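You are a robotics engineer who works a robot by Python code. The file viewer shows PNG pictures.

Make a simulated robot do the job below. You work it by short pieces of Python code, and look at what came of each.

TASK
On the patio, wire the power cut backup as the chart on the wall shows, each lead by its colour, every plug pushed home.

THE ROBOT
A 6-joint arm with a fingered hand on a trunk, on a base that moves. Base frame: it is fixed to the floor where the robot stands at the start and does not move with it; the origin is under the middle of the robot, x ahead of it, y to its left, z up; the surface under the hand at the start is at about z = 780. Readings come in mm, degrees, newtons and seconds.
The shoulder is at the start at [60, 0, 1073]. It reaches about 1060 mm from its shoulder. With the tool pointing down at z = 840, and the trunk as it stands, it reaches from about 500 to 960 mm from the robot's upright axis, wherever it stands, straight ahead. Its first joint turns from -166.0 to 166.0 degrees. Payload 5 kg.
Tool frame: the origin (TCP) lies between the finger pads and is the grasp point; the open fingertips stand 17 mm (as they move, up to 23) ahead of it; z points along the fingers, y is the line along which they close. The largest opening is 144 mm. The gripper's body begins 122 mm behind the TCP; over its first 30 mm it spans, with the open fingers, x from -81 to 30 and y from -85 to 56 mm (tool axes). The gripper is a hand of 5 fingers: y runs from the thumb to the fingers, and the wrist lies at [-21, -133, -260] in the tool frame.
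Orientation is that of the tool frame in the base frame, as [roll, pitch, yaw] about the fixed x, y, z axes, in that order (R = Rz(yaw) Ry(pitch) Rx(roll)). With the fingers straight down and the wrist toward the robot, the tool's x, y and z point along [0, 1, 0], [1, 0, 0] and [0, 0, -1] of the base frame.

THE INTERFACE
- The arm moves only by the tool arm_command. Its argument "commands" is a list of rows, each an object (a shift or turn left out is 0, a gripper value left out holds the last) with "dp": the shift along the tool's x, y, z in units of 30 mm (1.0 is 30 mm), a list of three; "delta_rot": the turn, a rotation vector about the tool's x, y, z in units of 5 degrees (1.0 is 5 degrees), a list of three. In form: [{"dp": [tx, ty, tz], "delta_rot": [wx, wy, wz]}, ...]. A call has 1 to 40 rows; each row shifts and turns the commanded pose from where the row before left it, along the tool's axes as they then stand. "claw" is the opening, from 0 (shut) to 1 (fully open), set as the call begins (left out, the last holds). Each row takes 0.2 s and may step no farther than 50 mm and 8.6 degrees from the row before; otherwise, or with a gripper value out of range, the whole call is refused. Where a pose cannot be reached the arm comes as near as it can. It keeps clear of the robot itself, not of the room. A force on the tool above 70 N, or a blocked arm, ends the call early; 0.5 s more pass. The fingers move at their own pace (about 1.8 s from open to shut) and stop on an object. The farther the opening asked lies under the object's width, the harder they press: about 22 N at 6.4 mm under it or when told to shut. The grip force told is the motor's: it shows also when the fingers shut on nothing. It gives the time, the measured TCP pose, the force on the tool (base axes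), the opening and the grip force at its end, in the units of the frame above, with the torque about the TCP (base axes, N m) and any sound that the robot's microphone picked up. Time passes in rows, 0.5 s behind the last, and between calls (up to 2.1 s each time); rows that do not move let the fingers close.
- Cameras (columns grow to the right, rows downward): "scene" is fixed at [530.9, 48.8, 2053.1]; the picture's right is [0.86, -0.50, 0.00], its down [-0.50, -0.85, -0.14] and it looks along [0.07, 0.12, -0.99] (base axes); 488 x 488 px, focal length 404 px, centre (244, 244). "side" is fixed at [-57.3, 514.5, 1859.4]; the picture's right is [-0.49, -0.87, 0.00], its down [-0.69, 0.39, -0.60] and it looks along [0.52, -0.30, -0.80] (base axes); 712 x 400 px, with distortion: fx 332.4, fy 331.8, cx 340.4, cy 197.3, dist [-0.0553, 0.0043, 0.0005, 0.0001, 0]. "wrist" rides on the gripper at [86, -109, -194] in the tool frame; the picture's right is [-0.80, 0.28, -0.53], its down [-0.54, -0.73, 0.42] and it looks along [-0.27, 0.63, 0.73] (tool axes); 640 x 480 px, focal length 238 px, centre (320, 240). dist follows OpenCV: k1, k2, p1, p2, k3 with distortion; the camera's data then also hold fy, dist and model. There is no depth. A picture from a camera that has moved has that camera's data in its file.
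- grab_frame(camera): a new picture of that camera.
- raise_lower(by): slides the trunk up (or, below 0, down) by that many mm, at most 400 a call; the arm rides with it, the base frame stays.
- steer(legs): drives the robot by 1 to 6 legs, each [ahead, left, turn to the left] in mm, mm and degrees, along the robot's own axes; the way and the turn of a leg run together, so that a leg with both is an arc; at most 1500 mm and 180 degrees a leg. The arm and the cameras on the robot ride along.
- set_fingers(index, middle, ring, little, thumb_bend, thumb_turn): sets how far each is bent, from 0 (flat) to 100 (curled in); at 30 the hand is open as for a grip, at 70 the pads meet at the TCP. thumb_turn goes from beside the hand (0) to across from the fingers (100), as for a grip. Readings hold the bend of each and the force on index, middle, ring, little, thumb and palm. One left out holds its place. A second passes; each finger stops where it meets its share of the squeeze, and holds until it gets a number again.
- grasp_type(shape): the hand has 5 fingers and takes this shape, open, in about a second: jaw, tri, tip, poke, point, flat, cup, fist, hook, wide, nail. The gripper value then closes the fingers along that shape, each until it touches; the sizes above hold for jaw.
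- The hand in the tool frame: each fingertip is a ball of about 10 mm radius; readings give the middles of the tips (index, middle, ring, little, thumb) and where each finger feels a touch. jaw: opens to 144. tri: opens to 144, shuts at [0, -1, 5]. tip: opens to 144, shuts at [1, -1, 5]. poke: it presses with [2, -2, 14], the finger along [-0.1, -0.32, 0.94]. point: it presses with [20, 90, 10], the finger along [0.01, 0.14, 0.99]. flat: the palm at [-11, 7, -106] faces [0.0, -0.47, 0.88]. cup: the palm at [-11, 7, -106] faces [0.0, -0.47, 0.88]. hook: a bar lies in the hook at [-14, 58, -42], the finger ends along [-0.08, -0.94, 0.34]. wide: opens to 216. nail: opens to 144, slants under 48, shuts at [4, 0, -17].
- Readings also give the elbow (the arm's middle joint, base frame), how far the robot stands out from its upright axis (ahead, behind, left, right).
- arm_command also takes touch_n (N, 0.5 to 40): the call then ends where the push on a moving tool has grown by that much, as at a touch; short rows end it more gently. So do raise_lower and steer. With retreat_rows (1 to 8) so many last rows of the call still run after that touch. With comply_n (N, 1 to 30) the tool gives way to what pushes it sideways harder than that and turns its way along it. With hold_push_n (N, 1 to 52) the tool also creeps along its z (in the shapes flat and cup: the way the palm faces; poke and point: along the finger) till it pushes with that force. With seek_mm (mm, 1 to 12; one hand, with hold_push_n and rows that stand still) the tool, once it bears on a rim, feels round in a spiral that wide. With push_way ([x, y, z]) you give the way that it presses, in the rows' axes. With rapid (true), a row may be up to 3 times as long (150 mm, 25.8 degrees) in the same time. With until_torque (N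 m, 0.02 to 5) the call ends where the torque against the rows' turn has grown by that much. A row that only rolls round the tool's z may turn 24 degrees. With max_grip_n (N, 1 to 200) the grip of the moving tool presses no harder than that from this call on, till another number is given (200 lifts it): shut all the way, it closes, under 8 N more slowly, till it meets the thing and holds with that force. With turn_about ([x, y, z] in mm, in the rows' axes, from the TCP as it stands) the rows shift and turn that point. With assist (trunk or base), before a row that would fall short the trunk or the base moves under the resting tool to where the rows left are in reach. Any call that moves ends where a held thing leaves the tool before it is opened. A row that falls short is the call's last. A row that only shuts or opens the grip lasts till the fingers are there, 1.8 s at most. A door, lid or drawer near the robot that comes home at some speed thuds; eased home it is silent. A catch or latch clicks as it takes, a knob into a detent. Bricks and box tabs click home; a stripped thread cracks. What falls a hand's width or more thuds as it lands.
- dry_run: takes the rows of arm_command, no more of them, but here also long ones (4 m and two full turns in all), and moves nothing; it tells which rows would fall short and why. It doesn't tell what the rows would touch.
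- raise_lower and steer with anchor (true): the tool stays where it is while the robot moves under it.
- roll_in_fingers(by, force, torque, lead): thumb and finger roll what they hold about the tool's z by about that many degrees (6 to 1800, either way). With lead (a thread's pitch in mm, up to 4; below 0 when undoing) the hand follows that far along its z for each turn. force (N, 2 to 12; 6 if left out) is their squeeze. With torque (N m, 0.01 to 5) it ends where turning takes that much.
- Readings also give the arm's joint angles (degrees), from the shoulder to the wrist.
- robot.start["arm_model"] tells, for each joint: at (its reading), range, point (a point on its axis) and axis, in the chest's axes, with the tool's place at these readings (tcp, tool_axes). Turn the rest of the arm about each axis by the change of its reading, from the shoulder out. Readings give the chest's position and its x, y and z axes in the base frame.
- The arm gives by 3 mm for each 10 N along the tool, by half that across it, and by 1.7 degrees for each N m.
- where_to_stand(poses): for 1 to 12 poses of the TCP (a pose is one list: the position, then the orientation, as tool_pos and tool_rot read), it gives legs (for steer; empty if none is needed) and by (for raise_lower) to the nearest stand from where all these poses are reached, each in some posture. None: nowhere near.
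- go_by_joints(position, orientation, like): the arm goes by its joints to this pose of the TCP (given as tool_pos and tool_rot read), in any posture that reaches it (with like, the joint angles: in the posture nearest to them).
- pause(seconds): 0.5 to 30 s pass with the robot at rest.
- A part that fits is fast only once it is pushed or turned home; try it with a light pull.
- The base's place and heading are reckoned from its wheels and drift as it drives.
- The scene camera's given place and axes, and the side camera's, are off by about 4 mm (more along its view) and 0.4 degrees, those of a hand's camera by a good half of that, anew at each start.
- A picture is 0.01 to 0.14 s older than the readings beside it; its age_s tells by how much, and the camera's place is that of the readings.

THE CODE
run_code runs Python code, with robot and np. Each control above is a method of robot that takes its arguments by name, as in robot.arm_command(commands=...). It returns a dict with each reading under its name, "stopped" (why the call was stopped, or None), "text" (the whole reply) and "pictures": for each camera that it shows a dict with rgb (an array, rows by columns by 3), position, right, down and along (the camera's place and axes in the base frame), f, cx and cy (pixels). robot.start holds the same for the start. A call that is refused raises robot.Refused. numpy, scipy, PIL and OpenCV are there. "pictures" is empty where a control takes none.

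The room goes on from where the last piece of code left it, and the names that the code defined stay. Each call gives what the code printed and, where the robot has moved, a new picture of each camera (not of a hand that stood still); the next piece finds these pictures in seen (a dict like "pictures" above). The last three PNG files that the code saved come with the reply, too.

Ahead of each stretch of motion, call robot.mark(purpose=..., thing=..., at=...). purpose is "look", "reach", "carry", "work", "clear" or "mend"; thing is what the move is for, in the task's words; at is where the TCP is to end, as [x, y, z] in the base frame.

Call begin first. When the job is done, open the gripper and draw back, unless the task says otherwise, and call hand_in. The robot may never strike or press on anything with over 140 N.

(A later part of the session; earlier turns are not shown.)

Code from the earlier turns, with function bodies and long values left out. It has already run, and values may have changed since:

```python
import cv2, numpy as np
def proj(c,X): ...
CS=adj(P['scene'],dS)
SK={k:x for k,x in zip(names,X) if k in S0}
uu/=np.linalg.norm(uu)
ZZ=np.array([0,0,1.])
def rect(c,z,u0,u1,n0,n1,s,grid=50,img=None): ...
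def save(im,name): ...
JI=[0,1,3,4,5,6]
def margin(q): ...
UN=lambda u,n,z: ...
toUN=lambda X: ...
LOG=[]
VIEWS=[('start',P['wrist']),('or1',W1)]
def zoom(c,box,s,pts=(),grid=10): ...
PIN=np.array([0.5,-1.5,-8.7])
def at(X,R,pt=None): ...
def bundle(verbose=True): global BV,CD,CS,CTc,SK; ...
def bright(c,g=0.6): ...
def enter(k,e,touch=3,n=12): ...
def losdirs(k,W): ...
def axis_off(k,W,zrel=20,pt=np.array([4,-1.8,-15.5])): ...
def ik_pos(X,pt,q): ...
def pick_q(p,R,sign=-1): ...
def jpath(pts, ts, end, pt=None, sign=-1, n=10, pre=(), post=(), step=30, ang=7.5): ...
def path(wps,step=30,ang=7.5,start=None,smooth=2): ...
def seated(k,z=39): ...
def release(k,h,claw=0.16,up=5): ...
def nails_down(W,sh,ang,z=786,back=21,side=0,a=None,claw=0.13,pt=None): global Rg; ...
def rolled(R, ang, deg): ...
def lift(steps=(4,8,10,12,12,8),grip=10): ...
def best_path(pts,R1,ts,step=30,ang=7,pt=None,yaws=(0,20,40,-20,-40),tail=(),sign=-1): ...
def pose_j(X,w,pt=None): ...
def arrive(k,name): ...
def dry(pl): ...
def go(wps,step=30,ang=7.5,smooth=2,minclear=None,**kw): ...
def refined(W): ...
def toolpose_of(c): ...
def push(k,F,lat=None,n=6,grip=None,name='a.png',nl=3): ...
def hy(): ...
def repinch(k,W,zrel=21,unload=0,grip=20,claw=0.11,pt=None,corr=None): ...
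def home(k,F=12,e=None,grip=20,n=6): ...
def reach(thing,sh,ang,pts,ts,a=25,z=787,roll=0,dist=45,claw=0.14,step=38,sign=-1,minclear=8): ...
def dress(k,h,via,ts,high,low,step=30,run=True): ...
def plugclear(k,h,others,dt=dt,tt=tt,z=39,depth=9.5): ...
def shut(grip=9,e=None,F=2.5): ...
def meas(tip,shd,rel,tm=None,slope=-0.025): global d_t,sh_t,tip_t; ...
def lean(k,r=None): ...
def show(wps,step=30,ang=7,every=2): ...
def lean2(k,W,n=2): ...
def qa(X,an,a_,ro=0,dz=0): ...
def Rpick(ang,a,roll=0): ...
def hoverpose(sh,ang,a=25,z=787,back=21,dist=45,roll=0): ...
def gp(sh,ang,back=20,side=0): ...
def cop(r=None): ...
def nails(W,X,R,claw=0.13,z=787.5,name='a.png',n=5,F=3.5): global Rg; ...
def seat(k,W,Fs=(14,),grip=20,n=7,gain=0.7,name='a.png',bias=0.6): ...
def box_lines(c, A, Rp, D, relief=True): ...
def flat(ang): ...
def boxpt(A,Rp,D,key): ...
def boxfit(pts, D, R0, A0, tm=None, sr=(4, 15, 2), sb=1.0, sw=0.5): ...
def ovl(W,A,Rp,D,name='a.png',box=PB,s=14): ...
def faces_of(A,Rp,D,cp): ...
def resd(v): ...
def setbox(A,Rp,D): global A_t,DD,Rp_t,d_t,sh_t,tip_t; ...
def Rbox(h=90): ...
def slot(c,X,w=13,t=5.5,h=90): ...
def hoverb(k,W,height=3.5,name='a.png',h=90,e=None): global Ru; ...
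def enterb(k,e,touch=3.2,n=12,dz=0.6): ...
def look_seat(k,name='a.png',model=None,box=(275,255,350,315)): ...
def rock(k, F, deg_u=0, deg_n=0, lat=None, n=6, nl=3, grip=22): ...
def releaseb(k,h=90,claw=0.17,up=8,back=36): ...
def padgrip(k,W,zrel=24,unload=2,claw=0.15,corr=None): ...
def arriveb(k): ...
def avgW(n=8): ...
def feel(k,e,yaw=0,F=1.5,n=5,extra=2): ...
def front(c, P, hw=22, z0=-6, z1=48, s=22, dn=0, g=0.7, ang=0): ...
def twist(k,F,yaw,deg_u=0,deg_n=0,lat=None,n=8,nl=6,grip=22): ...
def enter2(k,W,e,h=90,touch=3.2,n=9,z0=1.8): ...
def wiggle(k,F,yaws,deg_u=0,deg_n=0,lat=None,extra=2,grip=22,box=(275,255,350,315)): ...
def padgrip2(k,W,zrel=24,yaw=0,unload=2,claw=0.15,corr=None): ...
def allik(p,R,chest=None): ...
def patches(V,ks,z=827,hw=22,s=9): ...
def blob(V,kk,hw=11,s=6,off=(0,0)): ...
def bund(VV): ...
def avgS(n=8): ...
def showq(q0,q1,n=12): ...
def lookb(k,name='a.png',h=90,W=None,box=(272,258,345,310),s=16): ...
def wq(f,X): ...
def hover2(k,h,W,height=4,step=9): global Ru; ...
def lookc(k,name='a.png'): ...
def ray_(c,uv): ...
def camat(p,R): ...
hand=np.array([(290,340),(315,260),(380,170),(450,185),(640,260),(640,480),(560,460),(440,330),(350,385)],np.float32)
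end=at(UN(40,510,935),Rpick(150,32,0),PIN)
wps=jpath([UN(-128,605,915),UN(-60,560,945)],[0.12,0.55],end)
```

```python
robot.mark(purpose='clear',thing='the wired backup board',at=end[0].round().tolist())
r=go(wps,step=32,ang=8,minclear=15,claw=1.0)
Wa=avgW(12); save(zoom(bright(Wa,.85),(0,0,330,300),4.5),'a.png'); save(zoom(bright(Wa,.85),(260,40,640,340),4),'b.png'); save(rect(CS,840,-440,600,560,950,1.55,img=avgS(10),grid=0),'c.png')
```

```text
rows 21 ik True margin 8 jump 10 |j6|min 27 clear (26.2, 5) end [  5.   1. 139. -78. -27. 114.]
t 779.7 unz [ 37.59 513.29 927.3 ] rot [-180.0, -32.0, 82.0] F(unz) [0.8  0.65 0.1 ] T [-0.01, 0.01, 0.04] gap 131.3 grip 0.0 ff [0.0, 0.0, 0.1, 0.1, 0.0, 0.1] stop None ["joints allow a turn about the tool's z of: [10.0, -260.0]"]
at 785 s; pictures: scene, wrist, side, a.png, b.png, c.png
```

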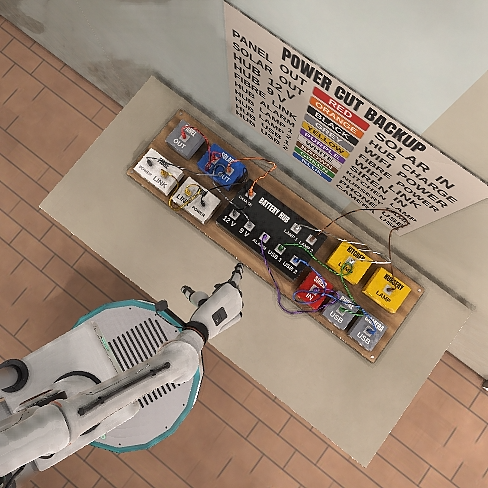

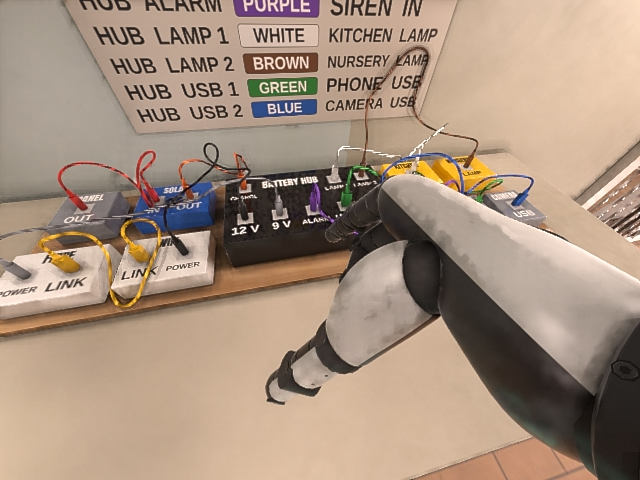

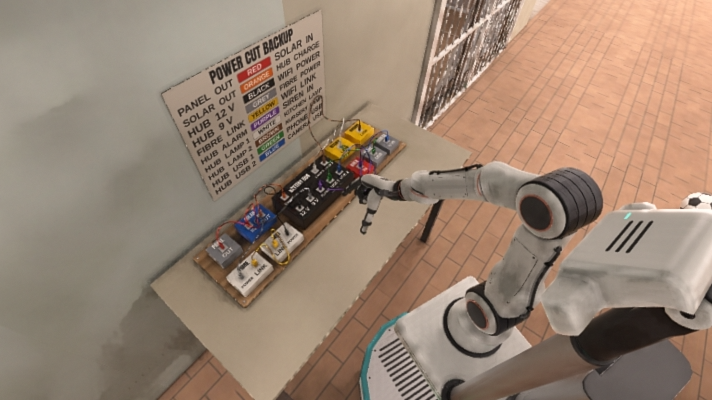

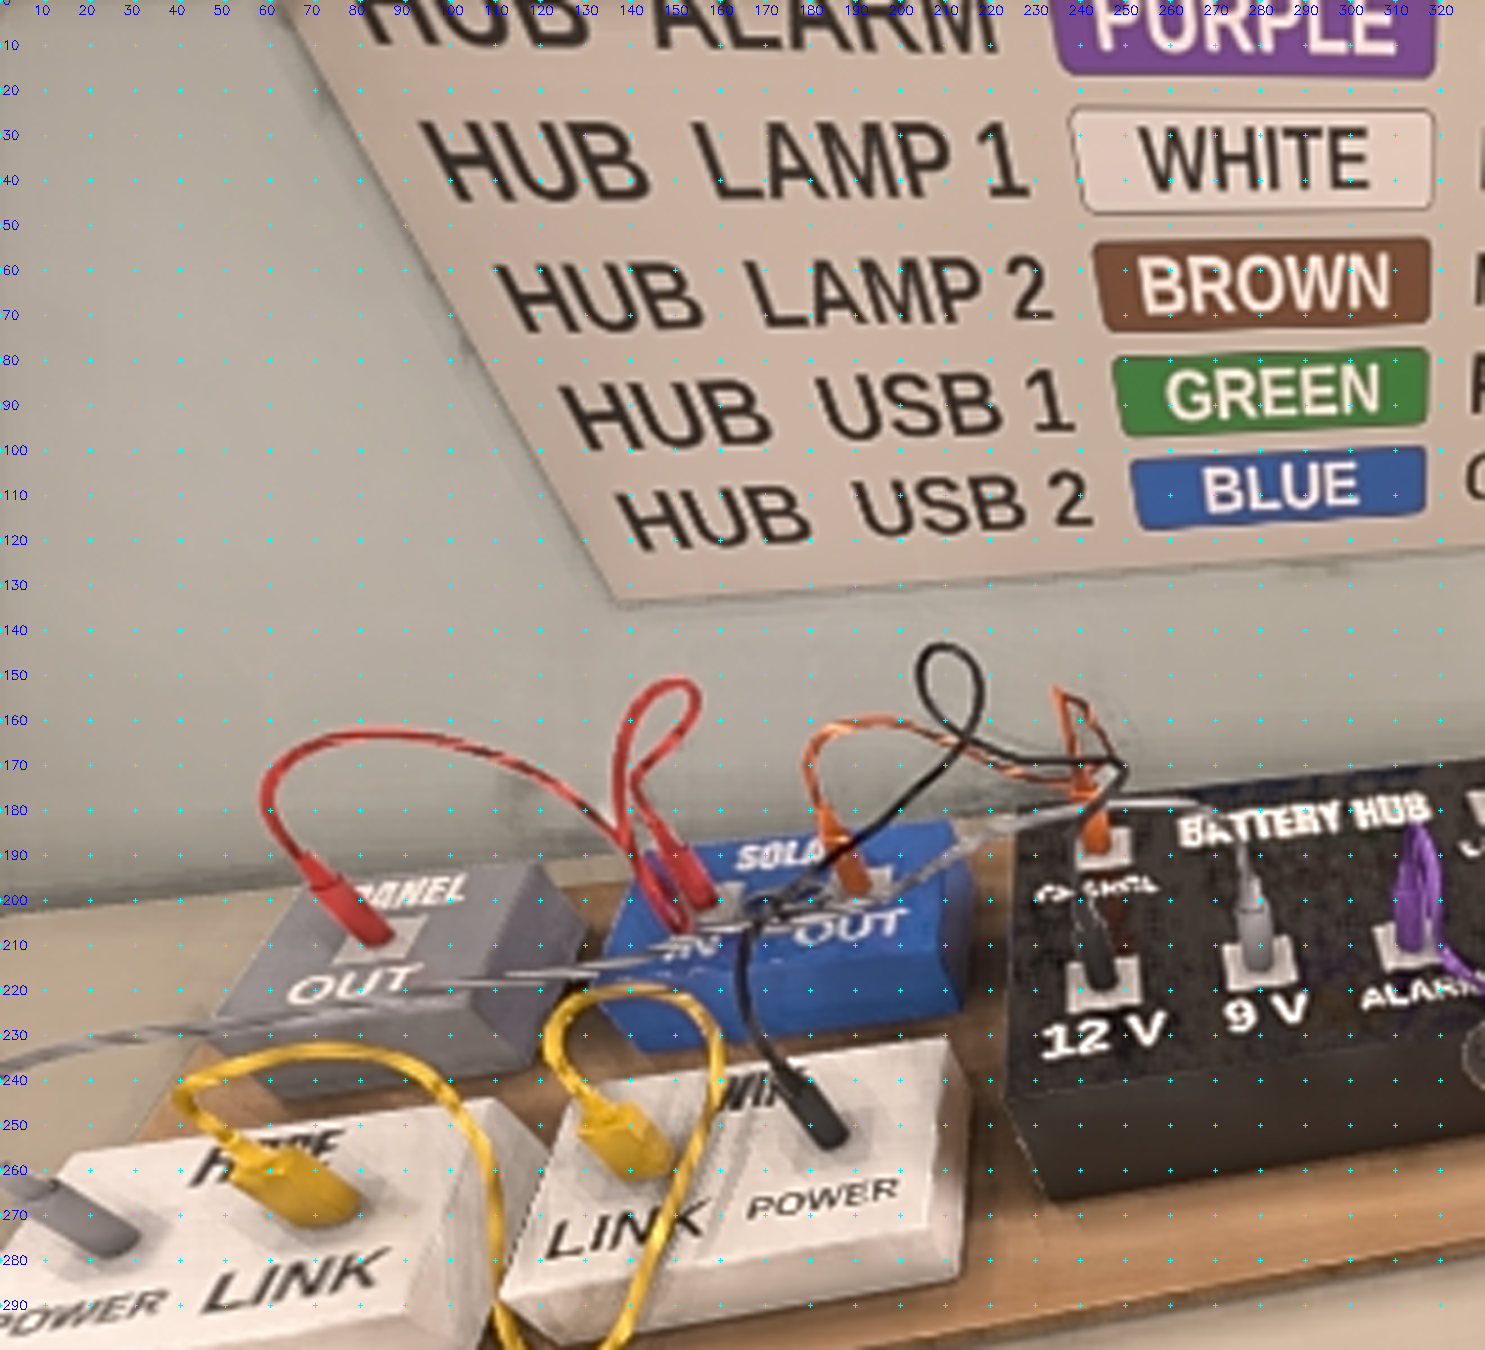

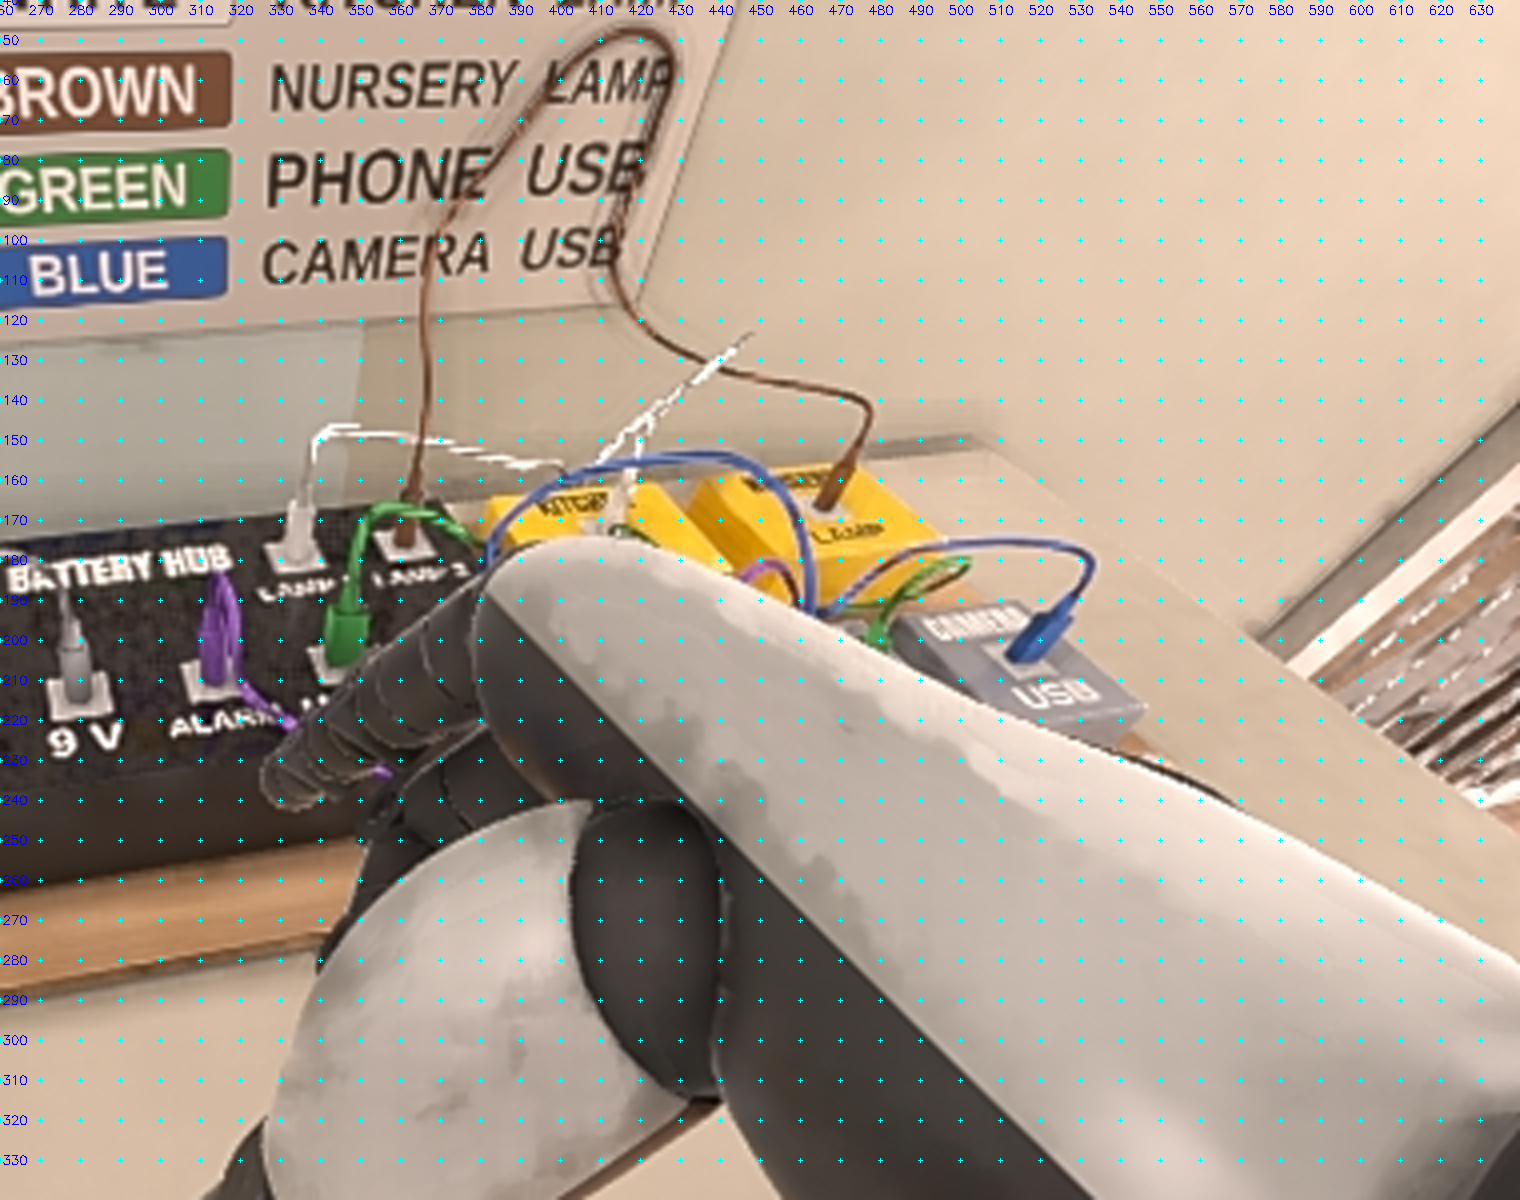

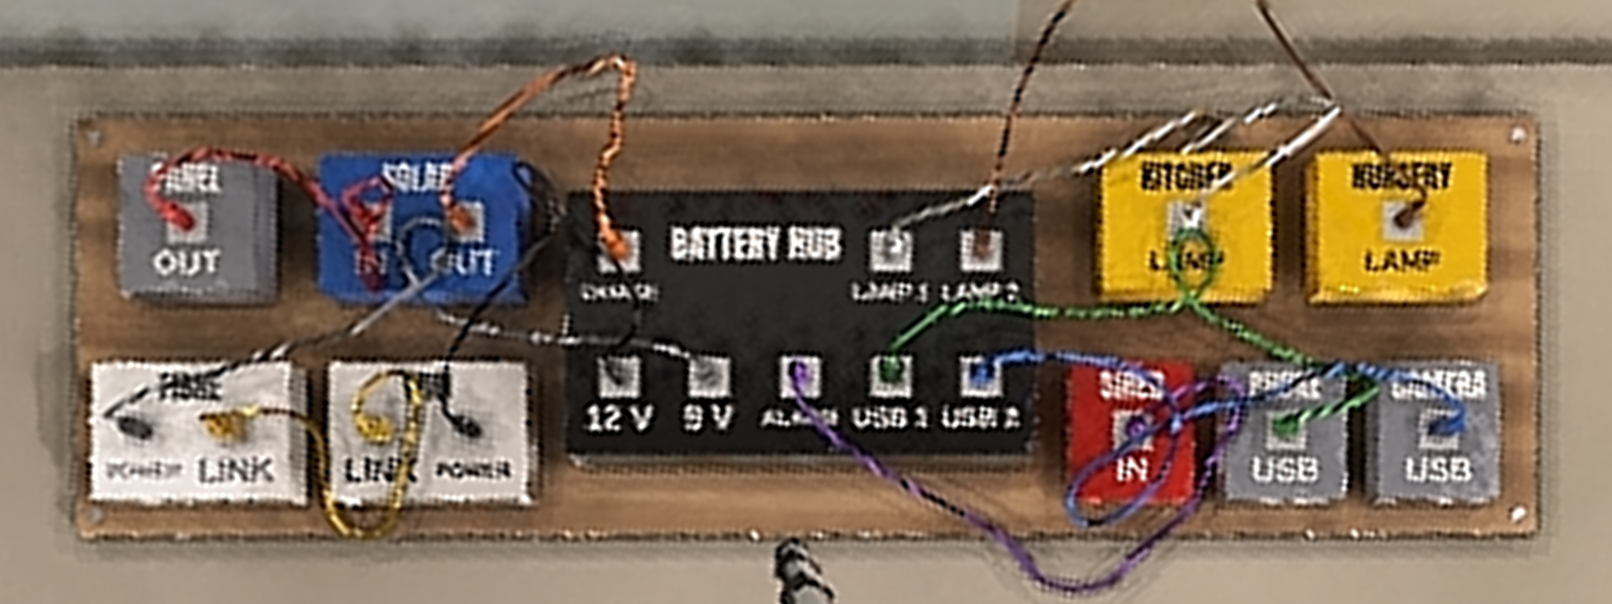

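```python
import re
for l in LOG:
    m=re.search(r'heard:[^\n]*',l['text'])
    if m:
        p=np.array(l['tool_pos']); kk=min(SK,key=lambda s:np.linalg.norm((SK[s]-p)[:2]))
        print(round(l['t']),m.group(0)[:30],kk,round(np.linalg.norm((SK[kk]-p)[:2])))
print('max force',max(np.linalg.norm(l['force']) for l in LOG))
out=[]
for nm,c in VIEWS:
    d=SK['USB1']-c['position']
    if d@c['along']>60 and c['r']['t']>480:
        uv=proj(c,SK['USB1']); uv2=proj(c,SK['USB2'])
        if 10<uv[0]<630 and 10<uv[1]<470: print(nm,round(c['r']['t']),round(np.linalg.norm(d)),round(np.degrees(np.arcsin(-d[2]/np.linalg.norm(d)))),uv.round(),uv2.round())
```

```text
57 heard: snap CHARGE 11
91 heard: snap SOLOUT 9
149 heard: snap SOLIN 8
184 heard: snap PANEL 13
219 heard: snap LAMP1 11
247 heard: snap KITCHEN 9
291 heard: snap ALARM 9
327 heard: snap NURSERY 8
358 heard: snap LAMP2 10
389 heard: snap SIREN 11
473 heard: snap PHONE 18
502 heard: thud USB2 180
555 heard: snap CAMERA 9
589 heard: snap USB2 17
620 heard: snap WLINK 16
650 heard: snap FLINK 13
680 heard: snap 9V 8
712 heard: snap FPOW 10
742 heard: snap 12V 10
772 heard: snap WPOW 10
max force 21.502325455633862
Traceback (most recent call last):
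  File "code387", line 11, in <module>
    if d@c['along']>60 and c['r']['t']>480:
                           ~^^^^^
KeyError: 'r'
at 785 s; pictures: none, as the robot has not moved
```

```python
cands=[]
for i,(nm,c) in enumerate(VIEWS):
    if 'r' not in c: continue
    d=SK['USB1']-c['position']
    if d@c['along']>60 and c['r']['t']>440:
        uv=proj(c,SK['USB1']); uv2=proj(c,SK['USB2'])
        if 10<uv[0]<630 and 10<uv[1]<470: print(i,nm,round(c['r']['t']),round(np.linalg.norm(d)),round(np.degrees(np.arcsin(-d[2]/np.linalg.norm(d)))),uv.round(),uv2.round())
for l in LOG:
    if 395<l['t']<450: print(round(l['t'],1),toUN(np.array(l['tool_pos'])).round(1),toUN(np.array(l['force'])).round(1),l.get('mean force'),l['finger_gap'],l['grasp_force'])
```

```text
30 PHONE 462 443 4 [331. 169.] [323. 187.]
32 CAMERA 502 435 27 [342. 306.] [358. 337.]
34 CAMERA 532 528 4 [344. 142.] [339. 156.]
35 blue lead, free plug 563 366 28 [412. 186.] [450. 198.]
36 USB2 576 271 14 [277. 231.] [255. 269.]
37 yellow1 596 575 17 [513. 186.] [542. 197.]
42 FLINK 642 638 2 [270. 352.] [269. 358.]
43 grey1 661 454 22 [281. 115.] [313. 127.]
44 9V 672 250 12 [198. 399.] [160. 487.]
45 grey lead, free plug 686 405 25 [398. 161.] [425. 184.]
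47 black plug (first end) 721 532 19 [287.  95.] [314. 105.]
48 12V 733 289 11 [175. 469.] [140. 556.]
49 black2 749 275 35 [542. 401.] [528. 473.]
397.0 [-332.1  493.3  819.8] [-1.6  0.4  0.2] None 23.2 0.1
398.6 [-338.1  518.1  779.9] [ 0.9 -0.5  0.1] None 23.1 0.0
399.9 [-337.8  518.6  778.6] [ 0.2 -0.7  2.8] [-0.21, -0.01, 3.06] 23.8 0.1
402.4 [-338.4  519.9  777.4] [-0.5  0.5  3.1] [0.4, 0.39, 3.33] 9.8 8.6
404.0 [-337.1  518.1  830.4] [0.3 0.3 0. ] None 9.5 4.9
409.7 [130.9 710.9 925. ] [ 0.6 -0.1  0.1] None 8.0 4.9
411.3 [136.  709.3 884.5] [-1.  -0.1  0.9] None 8.0 5.1
413.4 [132.2 708.3 880.6] [-0.1 -0.8  0.4] None 6.1 10.4
415.9 [132.2 710.4 878.1] [ 1.6  0.1 -0.1] None 5.8 11.3
417.2 [133.6 710.2 875.7] [-0.8 -0.3  5. ] [-0.63, 0.78, 3.58] 5.7 13.7
418.9 [131.4 709.4 868.6] [-0.3 -2.5 11.8] [-1.54, 1.45, 8.68] 4.8 19.8
420.4 [132.9 710.  875.5] [-0.4  0.9  0.1] None 20.5 0.0
421.9 [135.  710.6 879.8] [-1.9 -0.3  2.3] [-0.33, 0.79, 1.11] 7.3 21.8
423.8 [133.8 710.4 873. ] [-2.7 -1.   7.4] [-1.51, 2.83, 7.44] 6.5 21.8
425.7 [134.4 709.7 867.7] [-2.5 -3.9  8. ] [-3.12, 2.23, 8.38] 6.5 21.7
427.2 [133.2 709.6 866.3] [-2.2 -1.9 11.9] [-2.71, 1.9, 11.65] 6.2 21.6
428.6 [134.3 709.8 864.8] [-2.4 -3.9 12. ] [-4.33, 0.42, 11.26] 6.6 22.0
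430.1 [132.5 718.8 874. ] [-0.1 -0.8  0.4] None 23.0 0.0
431.4 [133.4 722.3 874.7] [-0.7 -0.7  0.3] [-0.43, 1.0, -0.24] 10.8 22.3
433.1 [133.5 722.  870. ] [-4.7 -2.6 17.2] [-2.9, 3.77, 16.14] 10.9 21.5
434.2 [133.8 721.3 866.4] [-5.  -0.5 20.9] [-3.17, 3.87, 20.93] 10.5 21.9
436.5 [134.6 678.6 886. ] [-0.1  0.8 -1.2] None 25.9 0.2
440.4 [-303.1  606.8  825.8] [ 0.2 -0.5  0.2] None 3.8 0.0
441.9 [-303.   615.8  795.1] [0.6 0.1 0. ] None 0.0 2.8
444.4 [-303.5  568.6  791.2] [-0.1  1.   2.2] None 0.0 3.3
447.8 [-288.5  517.7  822.6] [0.5 0.4 0.1] None 26.2 0.1
449.5 [-290.2  546.7  778.7] [-0.5  0.4  0.6] None 25.0 0.0
at 785 s; pictures: none, as the robot has not moved
```

```python
ims=[]
for i in (36,43,45,47):
    c=VIEWS[i][1]; P=(SK['USB1']+SK['USB2'])/2
    ims.append(front(c,P,hw=50,z0=-12,z1=45,s=12,g=0.75))
save(np.vstack([np.hstack(ims[:2]),np.hstack(ims[2:])])[::1,::1],'a.png')
c=VIEWS[44][1]; save(front(c,SK['USB1'],hw=25,z0=-12,z1=45,s=18,g=0.75),'b.png')
c=VIEWS[48][1]; save(front(c,SK['USB1'],hw=25,z0=-12,z1=45,s=18,g=0.75),'c.png')
```

```text
at 785 s; pictures: b.png, c.png
```

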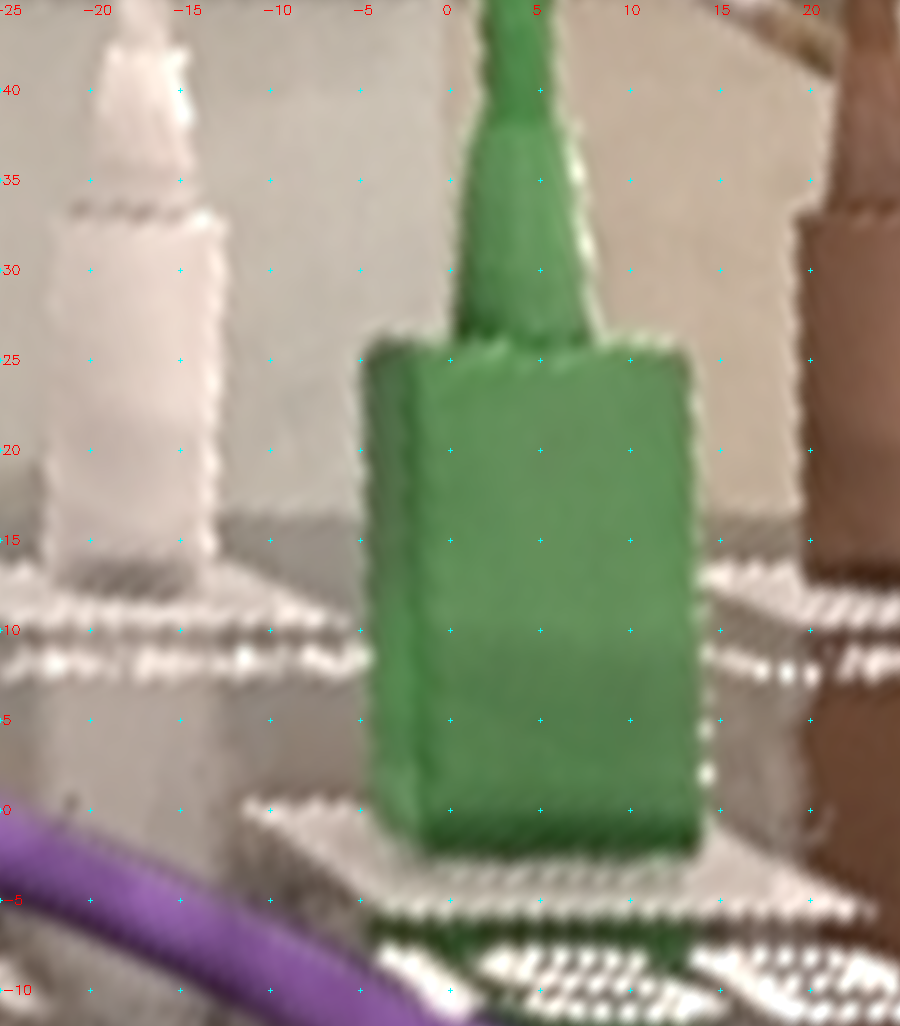

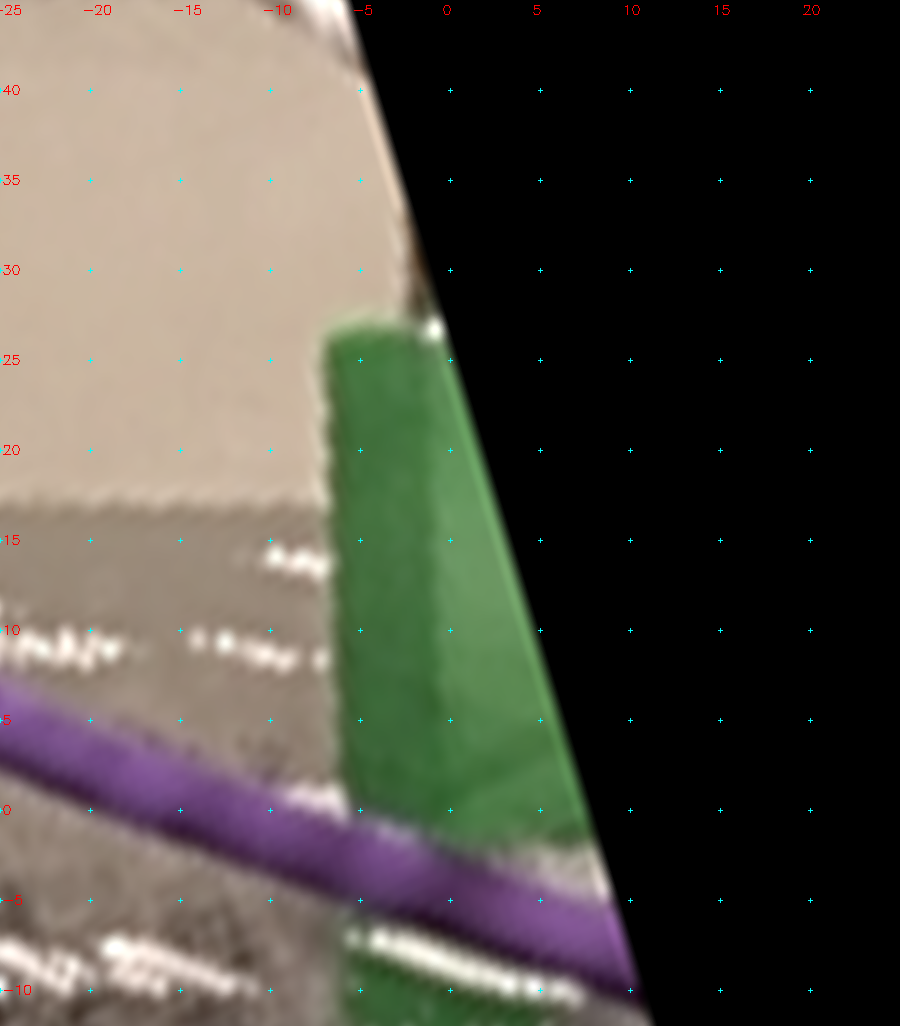

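```python
for l in LOG:
    X=toUN(np.array(l['tool_pos']))
    if l['t']>450 and abs(X[0]-133)<35 and abs(X[1]-710)<45 and X[2]<930: print(round(l['t'],1),X.round(1),toUN(np.array(l['force'])).round(1),l.get('mean force') and toUN(np.array(l['mean force'])).round(1),l['finger_gap'],l['grasp_force'],l['stopped'],l.get('touch'))
for j,i in enumerate((43,45,47)):
    c=VIEWS[i][1]; P=(SK['USB1']+SK['USB2'])/2
    save(front(c,P,hw=50,z0=-12,z1=45,s=13,g=0.75),'abc'[j]+'.png')
```

```text
478.4 [133.  713.8 877.3] [ 0.  -0.8  1.2] None 22.0 0.0 None None
479.4 [132.9 719.4 876.4] [ 0.5 -1.4  0.4] None 23.1 0.1 None None
481.1 [132.7 719.6 876.2] [-0.1  0.5  0.3] [-0.7 -0.   0.4] 9.7 22.0 None [[2.8, 7.6, -16.4], None, None, None, [2.8, -7.6, -18.3]]
482.3 [133.7 721.6 878. ] [ 1.9 -0.6 -8.1] [ 0.7 -0.  -5.9] 9.3 21.7 None [[4.2, 7.8, -15.8], None, None, None, [3.8, -7.0, -17.2]]
483.5 [131.7 720.7 874.1] [-1.8 -1.2 13.9] [-1.7 -1.3 13.6] 9.7 22.0 None [[3.7, 8.3, -16.4], None, None, None, [2.4, -8.3, -18.0]]
485.8 [133.6 678.3 891.6] [0.2 0.6 0.7] None 26.0 0.1 None None
at 785 s; pictures: a.png, b.png, c.png
```

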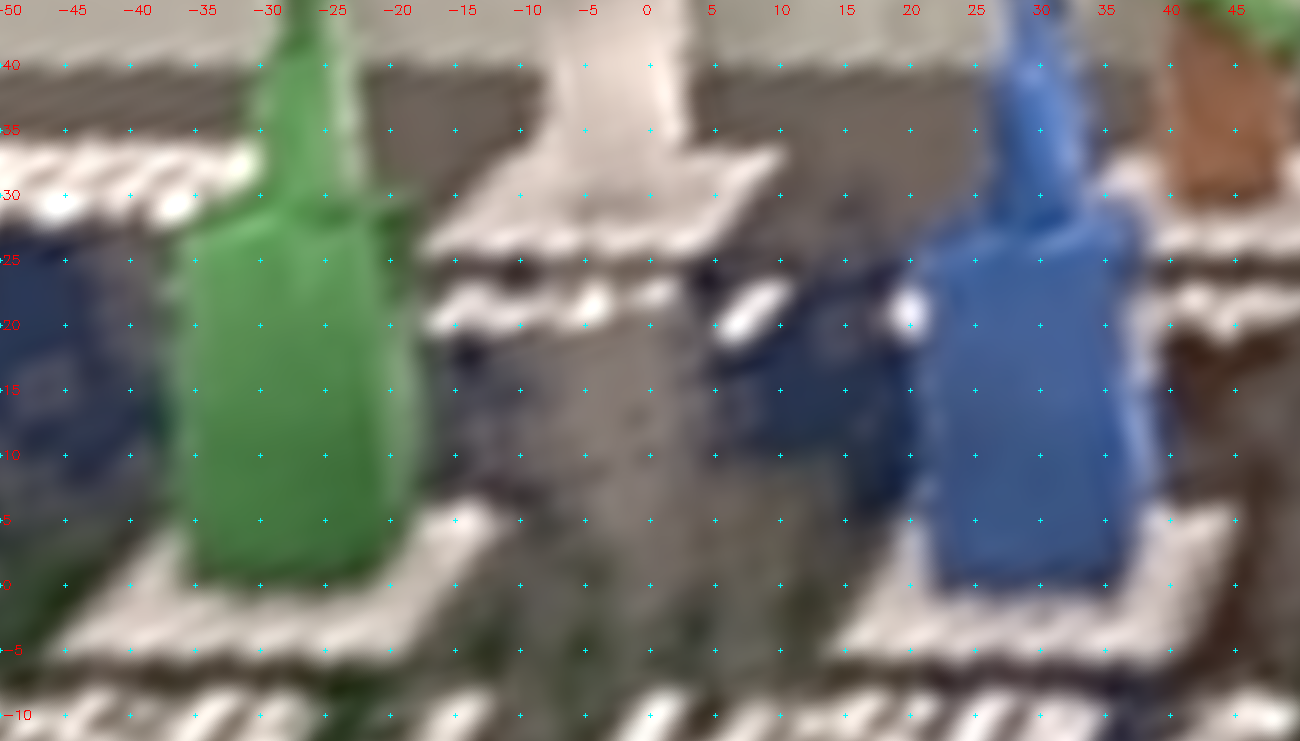

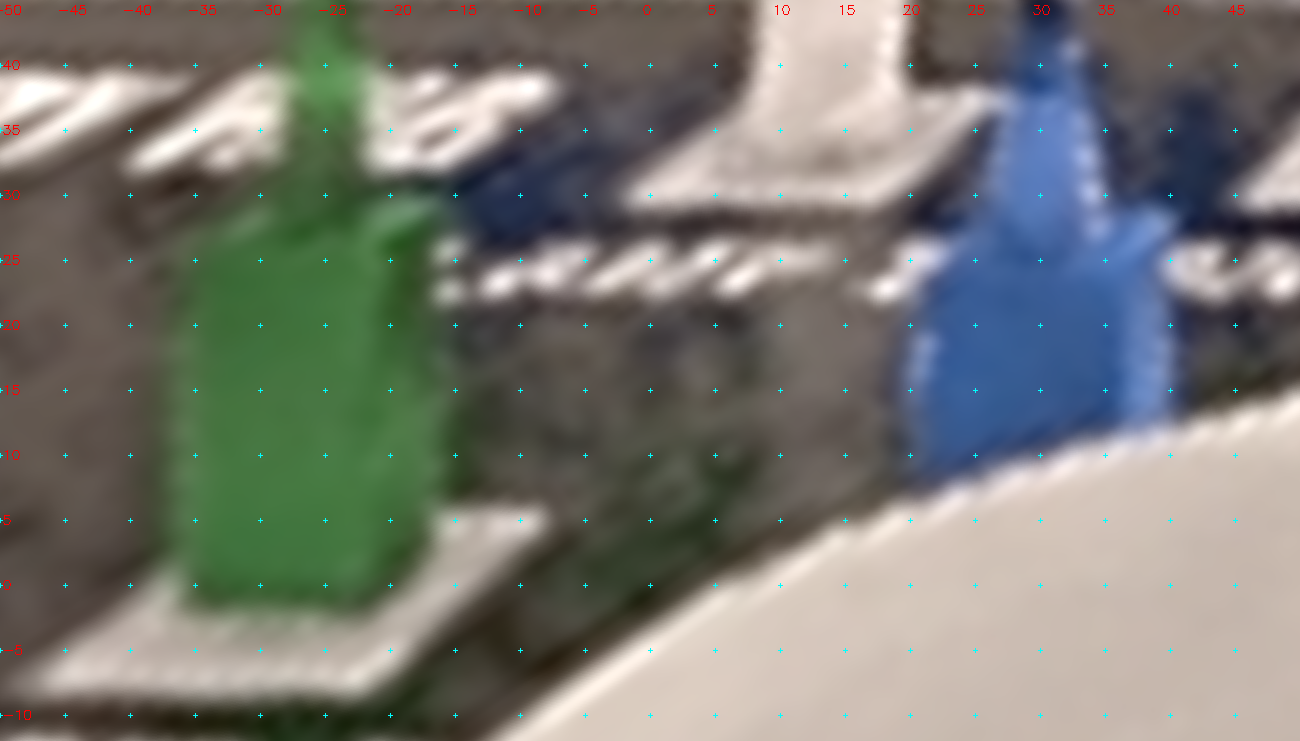

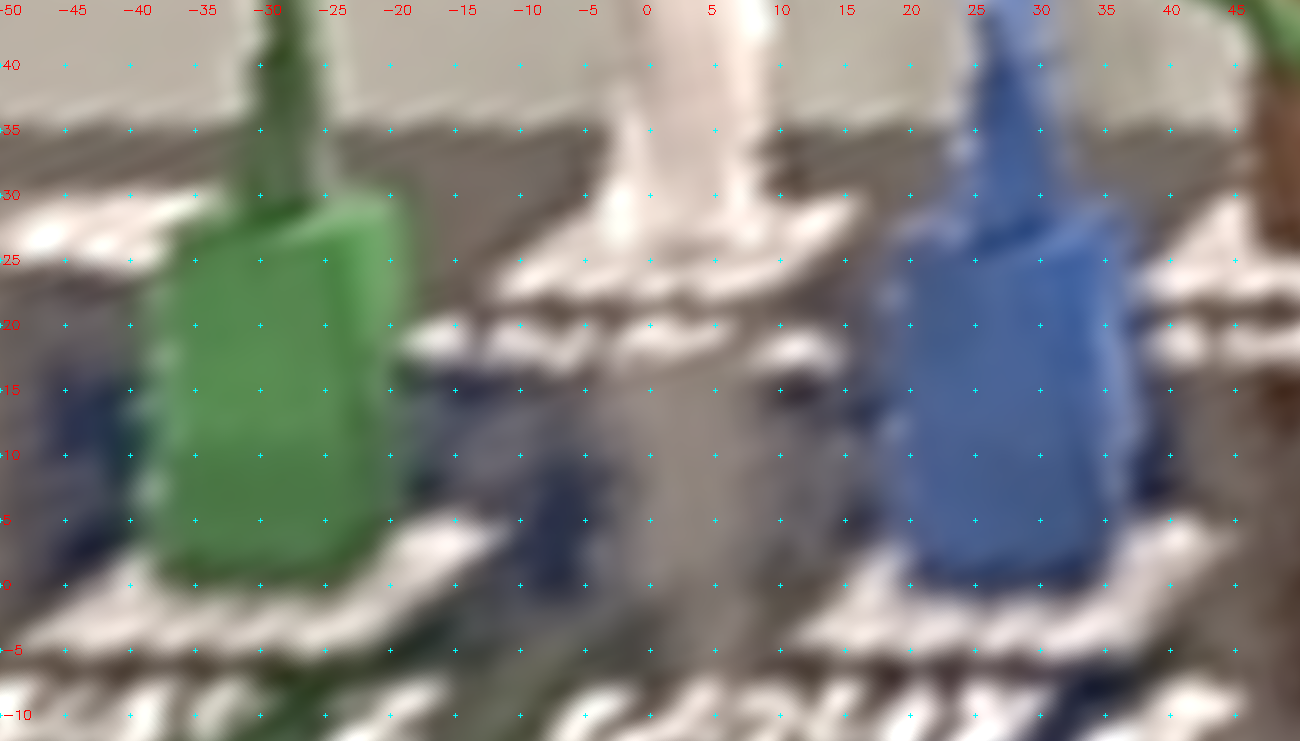

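```python
n=0
for i,l in enumerate(LOG):
    pc=l.get('pictures')
    if pc and 'wrist' in pc:
        n+=1
        c=pc['wrist']; d=SK['USB1']-c['position']
        if l['t']>405 and d@c['along']>60 and np.linalg.norm(d)<340:
            uv=proj(c,SK['USB1']); uv2=proj(c,SK['USB2'])
            if 10<uv[0]<630 and 10<uv[1]<470: print(i,round(l['t'],1),round(np.linalg.norm(d)),round(np.degrees(np.arcsin(-d[2]/np.linalg.norm(d)))),uv.round(),uv2.round())
print(n)
for l in LOG:
    if 460<l['t']<478 or 530<l['t']<558 or 574<l['t']<594: print(round(l['t'],1),toUN(np.array(l['tool_pos'])).round(1),toUN(np.array(l['force'])).round(1),l.get('mean force') and toUN(np.array(l['mean force'])).round(1),l['finger_gap'],l['grasp_force'],'SNAP' if 'snap' in l['text'] else '')
```

```text
0
461.5 [391.3 678.2 894.9] [ 0.1 -0.1  0.7] None 6.1 6.2 
462.9 [390.1 679.4 857.5] [-1.  -0.6  0. ] None 6.2 6.4 
465.6 [388.2 679.9 851.3] [ 1.1 -0.5  0.1] None 6.2 9.6 
467.3 [389.5 677.8 842.6] [-0.6 -0.4  5. ] [-0.6 -0.5  5.8] 5.6 21.4 
468.8 [389.  692.2 848.6] [ 0.1 -0.2 -0.1] None 23.3 0.1 
470.9 [390.3 692.6 849. ] [-1.3  1.7  0.4] [-0.5  0.8  0.5] 10.8 21.9 
472.9 [389.5 692.3 840.5] [-5.4  1.1 15. ] [-4.5  0.6 13.3] 11.2 21.2 SNAP
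475.2 [390.7 643.9 864.4] [-0.7  1.   0.5] None 26.3 0.0 
532.0 [490.2 681.7 889.9] [-0.3  0.1 -0.4] None 11.0 6.2 
533.5 [493.6 686.7 858.2] [ 0.4 -0.3 -0.4] None 10.2 6.8 
534.8 [490.4 685.3 852.6] [0.6 0.7 0. ] None 10.4 6.5 
536.9 [492.5 684.6 850.8] [-0.   0.4  0. ] None 9.6 9.2 
538.5 [493.9 685.7 849.2] [ 0.2 -0.9  1. ] [0.4 0.4 1.2] 9.9 6.4 
539.5 [491.9 685.4 848.2] [-0.5 -0.   3.3] [-0.2 -0.4  2.4] 9.3 13.3 
540.6 [492.1 685.4 848.5] [-0.7  0.8  0.5] None 8.4 6.1 
542.2 [495.5 683.1 848.9] [0.5 1.6 3.4] [0.3 3.1 3. ] 5.3 14.2 
543.4 [492.9 682.  849.1] [-2.1  0.5  6.5] [0.3 2.6 5.1] 4.4 14.6 
544.8 [492.7 684.8 849.4] [-1.1  1.8  8.7] [-1.3  1.7  8.1] 3.9 17.4 
547.5 [495.  683.2 848.4] [1.  3.7 3.8] [1.  3.9 2.7] 2.5 16.7 
548.8 [495.1 683.3 848.3] [-0.4  0.5  5.7] [0.6 1.8 4.8] 2.1 22.0 
550.2 [495.3 683.2 847.9] [1.5 0.9 9.3] [0.8 0.2 9.8] 2.1 21.9 
551.8 [494.7 681.3 848.7] [-0.6  1.4  8.8] [-0.7  1.4  8.1] 2.0 22.0 
553.6 [496.3 681.6 845.2] [ 0.7 -0.4  7. ] [0.5 1.1 7.5] 1.5 22.5 
555.4 [495.5 681.6 840.2] [-1.3 -0.2 14.4] [-1.2 -0.1 12. ] 1.5 22.0 SNAP
575.5 [186.5 716.  919. ] [-0.1  0.4 -0.3] None 7.6 4.6 
576.9 [189.4 711.2 887.7] [-1.  -0.1 -0.2] None 7.2 4.2 
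579.6 [188.1 711.3 876.9] [ 0.6  0.3 -0.6] None 7.1 10.1 
581.3 [189.5 712.2 871.5] [-0.1 -1.6  7.1] None 6.2 21.7 
583.1 [189.5 710.5 869.9] [-0.2 -1.1  8.8] [-0.4 -1.1  6.7] 5.9 22.6 
584.4 [190.1 720.6 878.8] [ 1.5 -1.   0.8] None 21.2 0.0 
586.8 [189.4 721.5 879.1] [-0.5  0.2 -0.5] [-0.7  0.2 -0.2] 10.9 22.0 
588.7 [188.7 721.  871.1] [-2.9 -2.7 13.8] [-2.6 -1.  11.5] 11.6 22.1 SNAP
590.4 [191.9 670.9 890.5] [-0.7 -0.6  0. ] None 23.3 0.1 
591.7 [191.3 539.8 891.1] [0.6 0.2 0.3] None 23.6 0.0
at 785 s; pictures: none, as the robot has not moved
```

```python
def prof(c,P,hw=16,z0=-12,z1=48,s=10):
    us=np.arange(-hw,hw,1/s); zs=np.arange(z0,z1,1/s); U,Z=np.meshgrid(us,zs)
    X=P+U[...,None]*uu+Z[...,None]*ZZ; q=proj(c,X.reshape(-1,3)).reshape(U.shape+(2,)).astype(np.float32)-0.5
    return cv2.remap(c['rgb'].astype(np.float32),q[...,0],q[...,1],cv2.INTER_CUBIC),us,zs
tiles=[]
for i,(nm,c) in enumerate(VIEWS):
    if i<37: continue
    res=[]; row=[]
    for kk,col in (('USB1',1),('USB2',2)):
        d=SK[kk]-c['position']; uv=proj(c,SK[kk])
        if d@c['along']<60 or not(10<uv[0]<630 and 10<uv[1]<470): continue
        im,us,zs=prof(c,SK[kk]); oth=[j for j in range(3) if j!=col]
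        ch=im[...,col]-im[...,oth].max(2) if col==1 else im[...,2]-im[...,0]
        lv=np.percentile(ch[(zs>6)&(zs<20)],70); m=np.clip(ch/lv,0,1)
        if lv<15: continue
        w=(m>0.5)
        import scipy.ndimage as ndi
        lab,nl=ndi.label(w); L=lab[np.argmin(abs(zs-13)),len(us)//2]
        if L==0: continue
        w=lab==L; width=w.sum(1)/10; wb=np.median(width[(zs>6)&(zs<20)])
        zb=zs[np.where(width>0.5*wb)[0][0]]; 
        up=np.where((zs>15)&(width<0.7*wb))[0]; zt=zs[up[0]] if len(up) else np.nan
        res.append((kk,round(wb,1),round(zb,1),round(zt,1)))
    if len(res)==2: print(i,nm,round(np.linalg.norm(d)),res)
```

```text
37 yellow1 608 [('USB1', np.float64(18.3), np.float64(-0.2), np.float64(28.7)), ('USB2', np.float64(19.0), np.float64(-1.1), np.float64(26.7))]
42 FLINK 694 [('USB1', np.float64(27.2), np.float64(1.6), np.float64(25.6)), ('USB2', np.float64(22.8), np.float64(-12.0), np.float64(18.6))]
43 grey1 439 [('USB1', np.float64(18.0), np.float64(1.4), np.float64(29.3)), ('USB2', np.float64(19.8), np.float64(0.7), np.float64(28.3))]
45 grey lead, free plug 381 [('USB1', np.float64(20.1), np.float64(-1.0), np.float64(28.3)), ('USB2', np.float64(19.8), np.float64(10.8), np.float64(30.1))]
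47 black plug (first end) 513 [('USB1', np.float64(18.4), np.float64(1.4), np.float64(29.4)), ('USB2', np.float64(19.8), np.float64(1.0), np.float64(28.6))]
at 785 s; pictures: none, as the robot has not moved
```

```python
r=robot.grab_frame(camera='side'); print(r['text'][:900]); print(r.keys())
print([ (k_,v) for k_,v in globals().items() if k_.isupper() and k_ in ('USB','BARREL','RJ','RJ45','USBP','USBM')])
c=VIEWS[44][1]
save(np.hstack([front(c,SK['ALARM'],hw=22,z0=-12,z1=32,s=18,g=0.9),front(c,SK['USB1']+UN(3,0,0),hw=22,z0=-12,z1=32,s=18,g=0.9)]),'a.png')
c=VIEWS[36][1]
a=np.hstack([front(c,SK['ALARM'],hw=22,z0=-12,z1=32,s=18,g=0.9),front(c,SK['USB1'],hw=22,z0=-12,z1=32,s=18,g=0.9)]); save(a,'b.png')
save(zoom(VIEWS[44][1],(165,370,245,430),16),'c.png')
```

```text
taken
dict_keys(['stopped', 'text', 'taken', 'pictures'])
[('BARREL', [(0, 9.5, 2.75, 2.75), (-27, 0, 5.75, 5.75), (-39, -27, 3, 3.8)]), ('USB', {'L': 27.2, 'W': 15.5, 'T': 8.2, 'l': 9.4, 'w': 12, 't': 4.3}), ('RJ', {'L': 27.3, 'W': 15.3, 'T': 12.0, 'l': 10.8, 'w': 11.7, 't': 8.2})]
at 787 s; pictures: a.png, b.png, c.png
```

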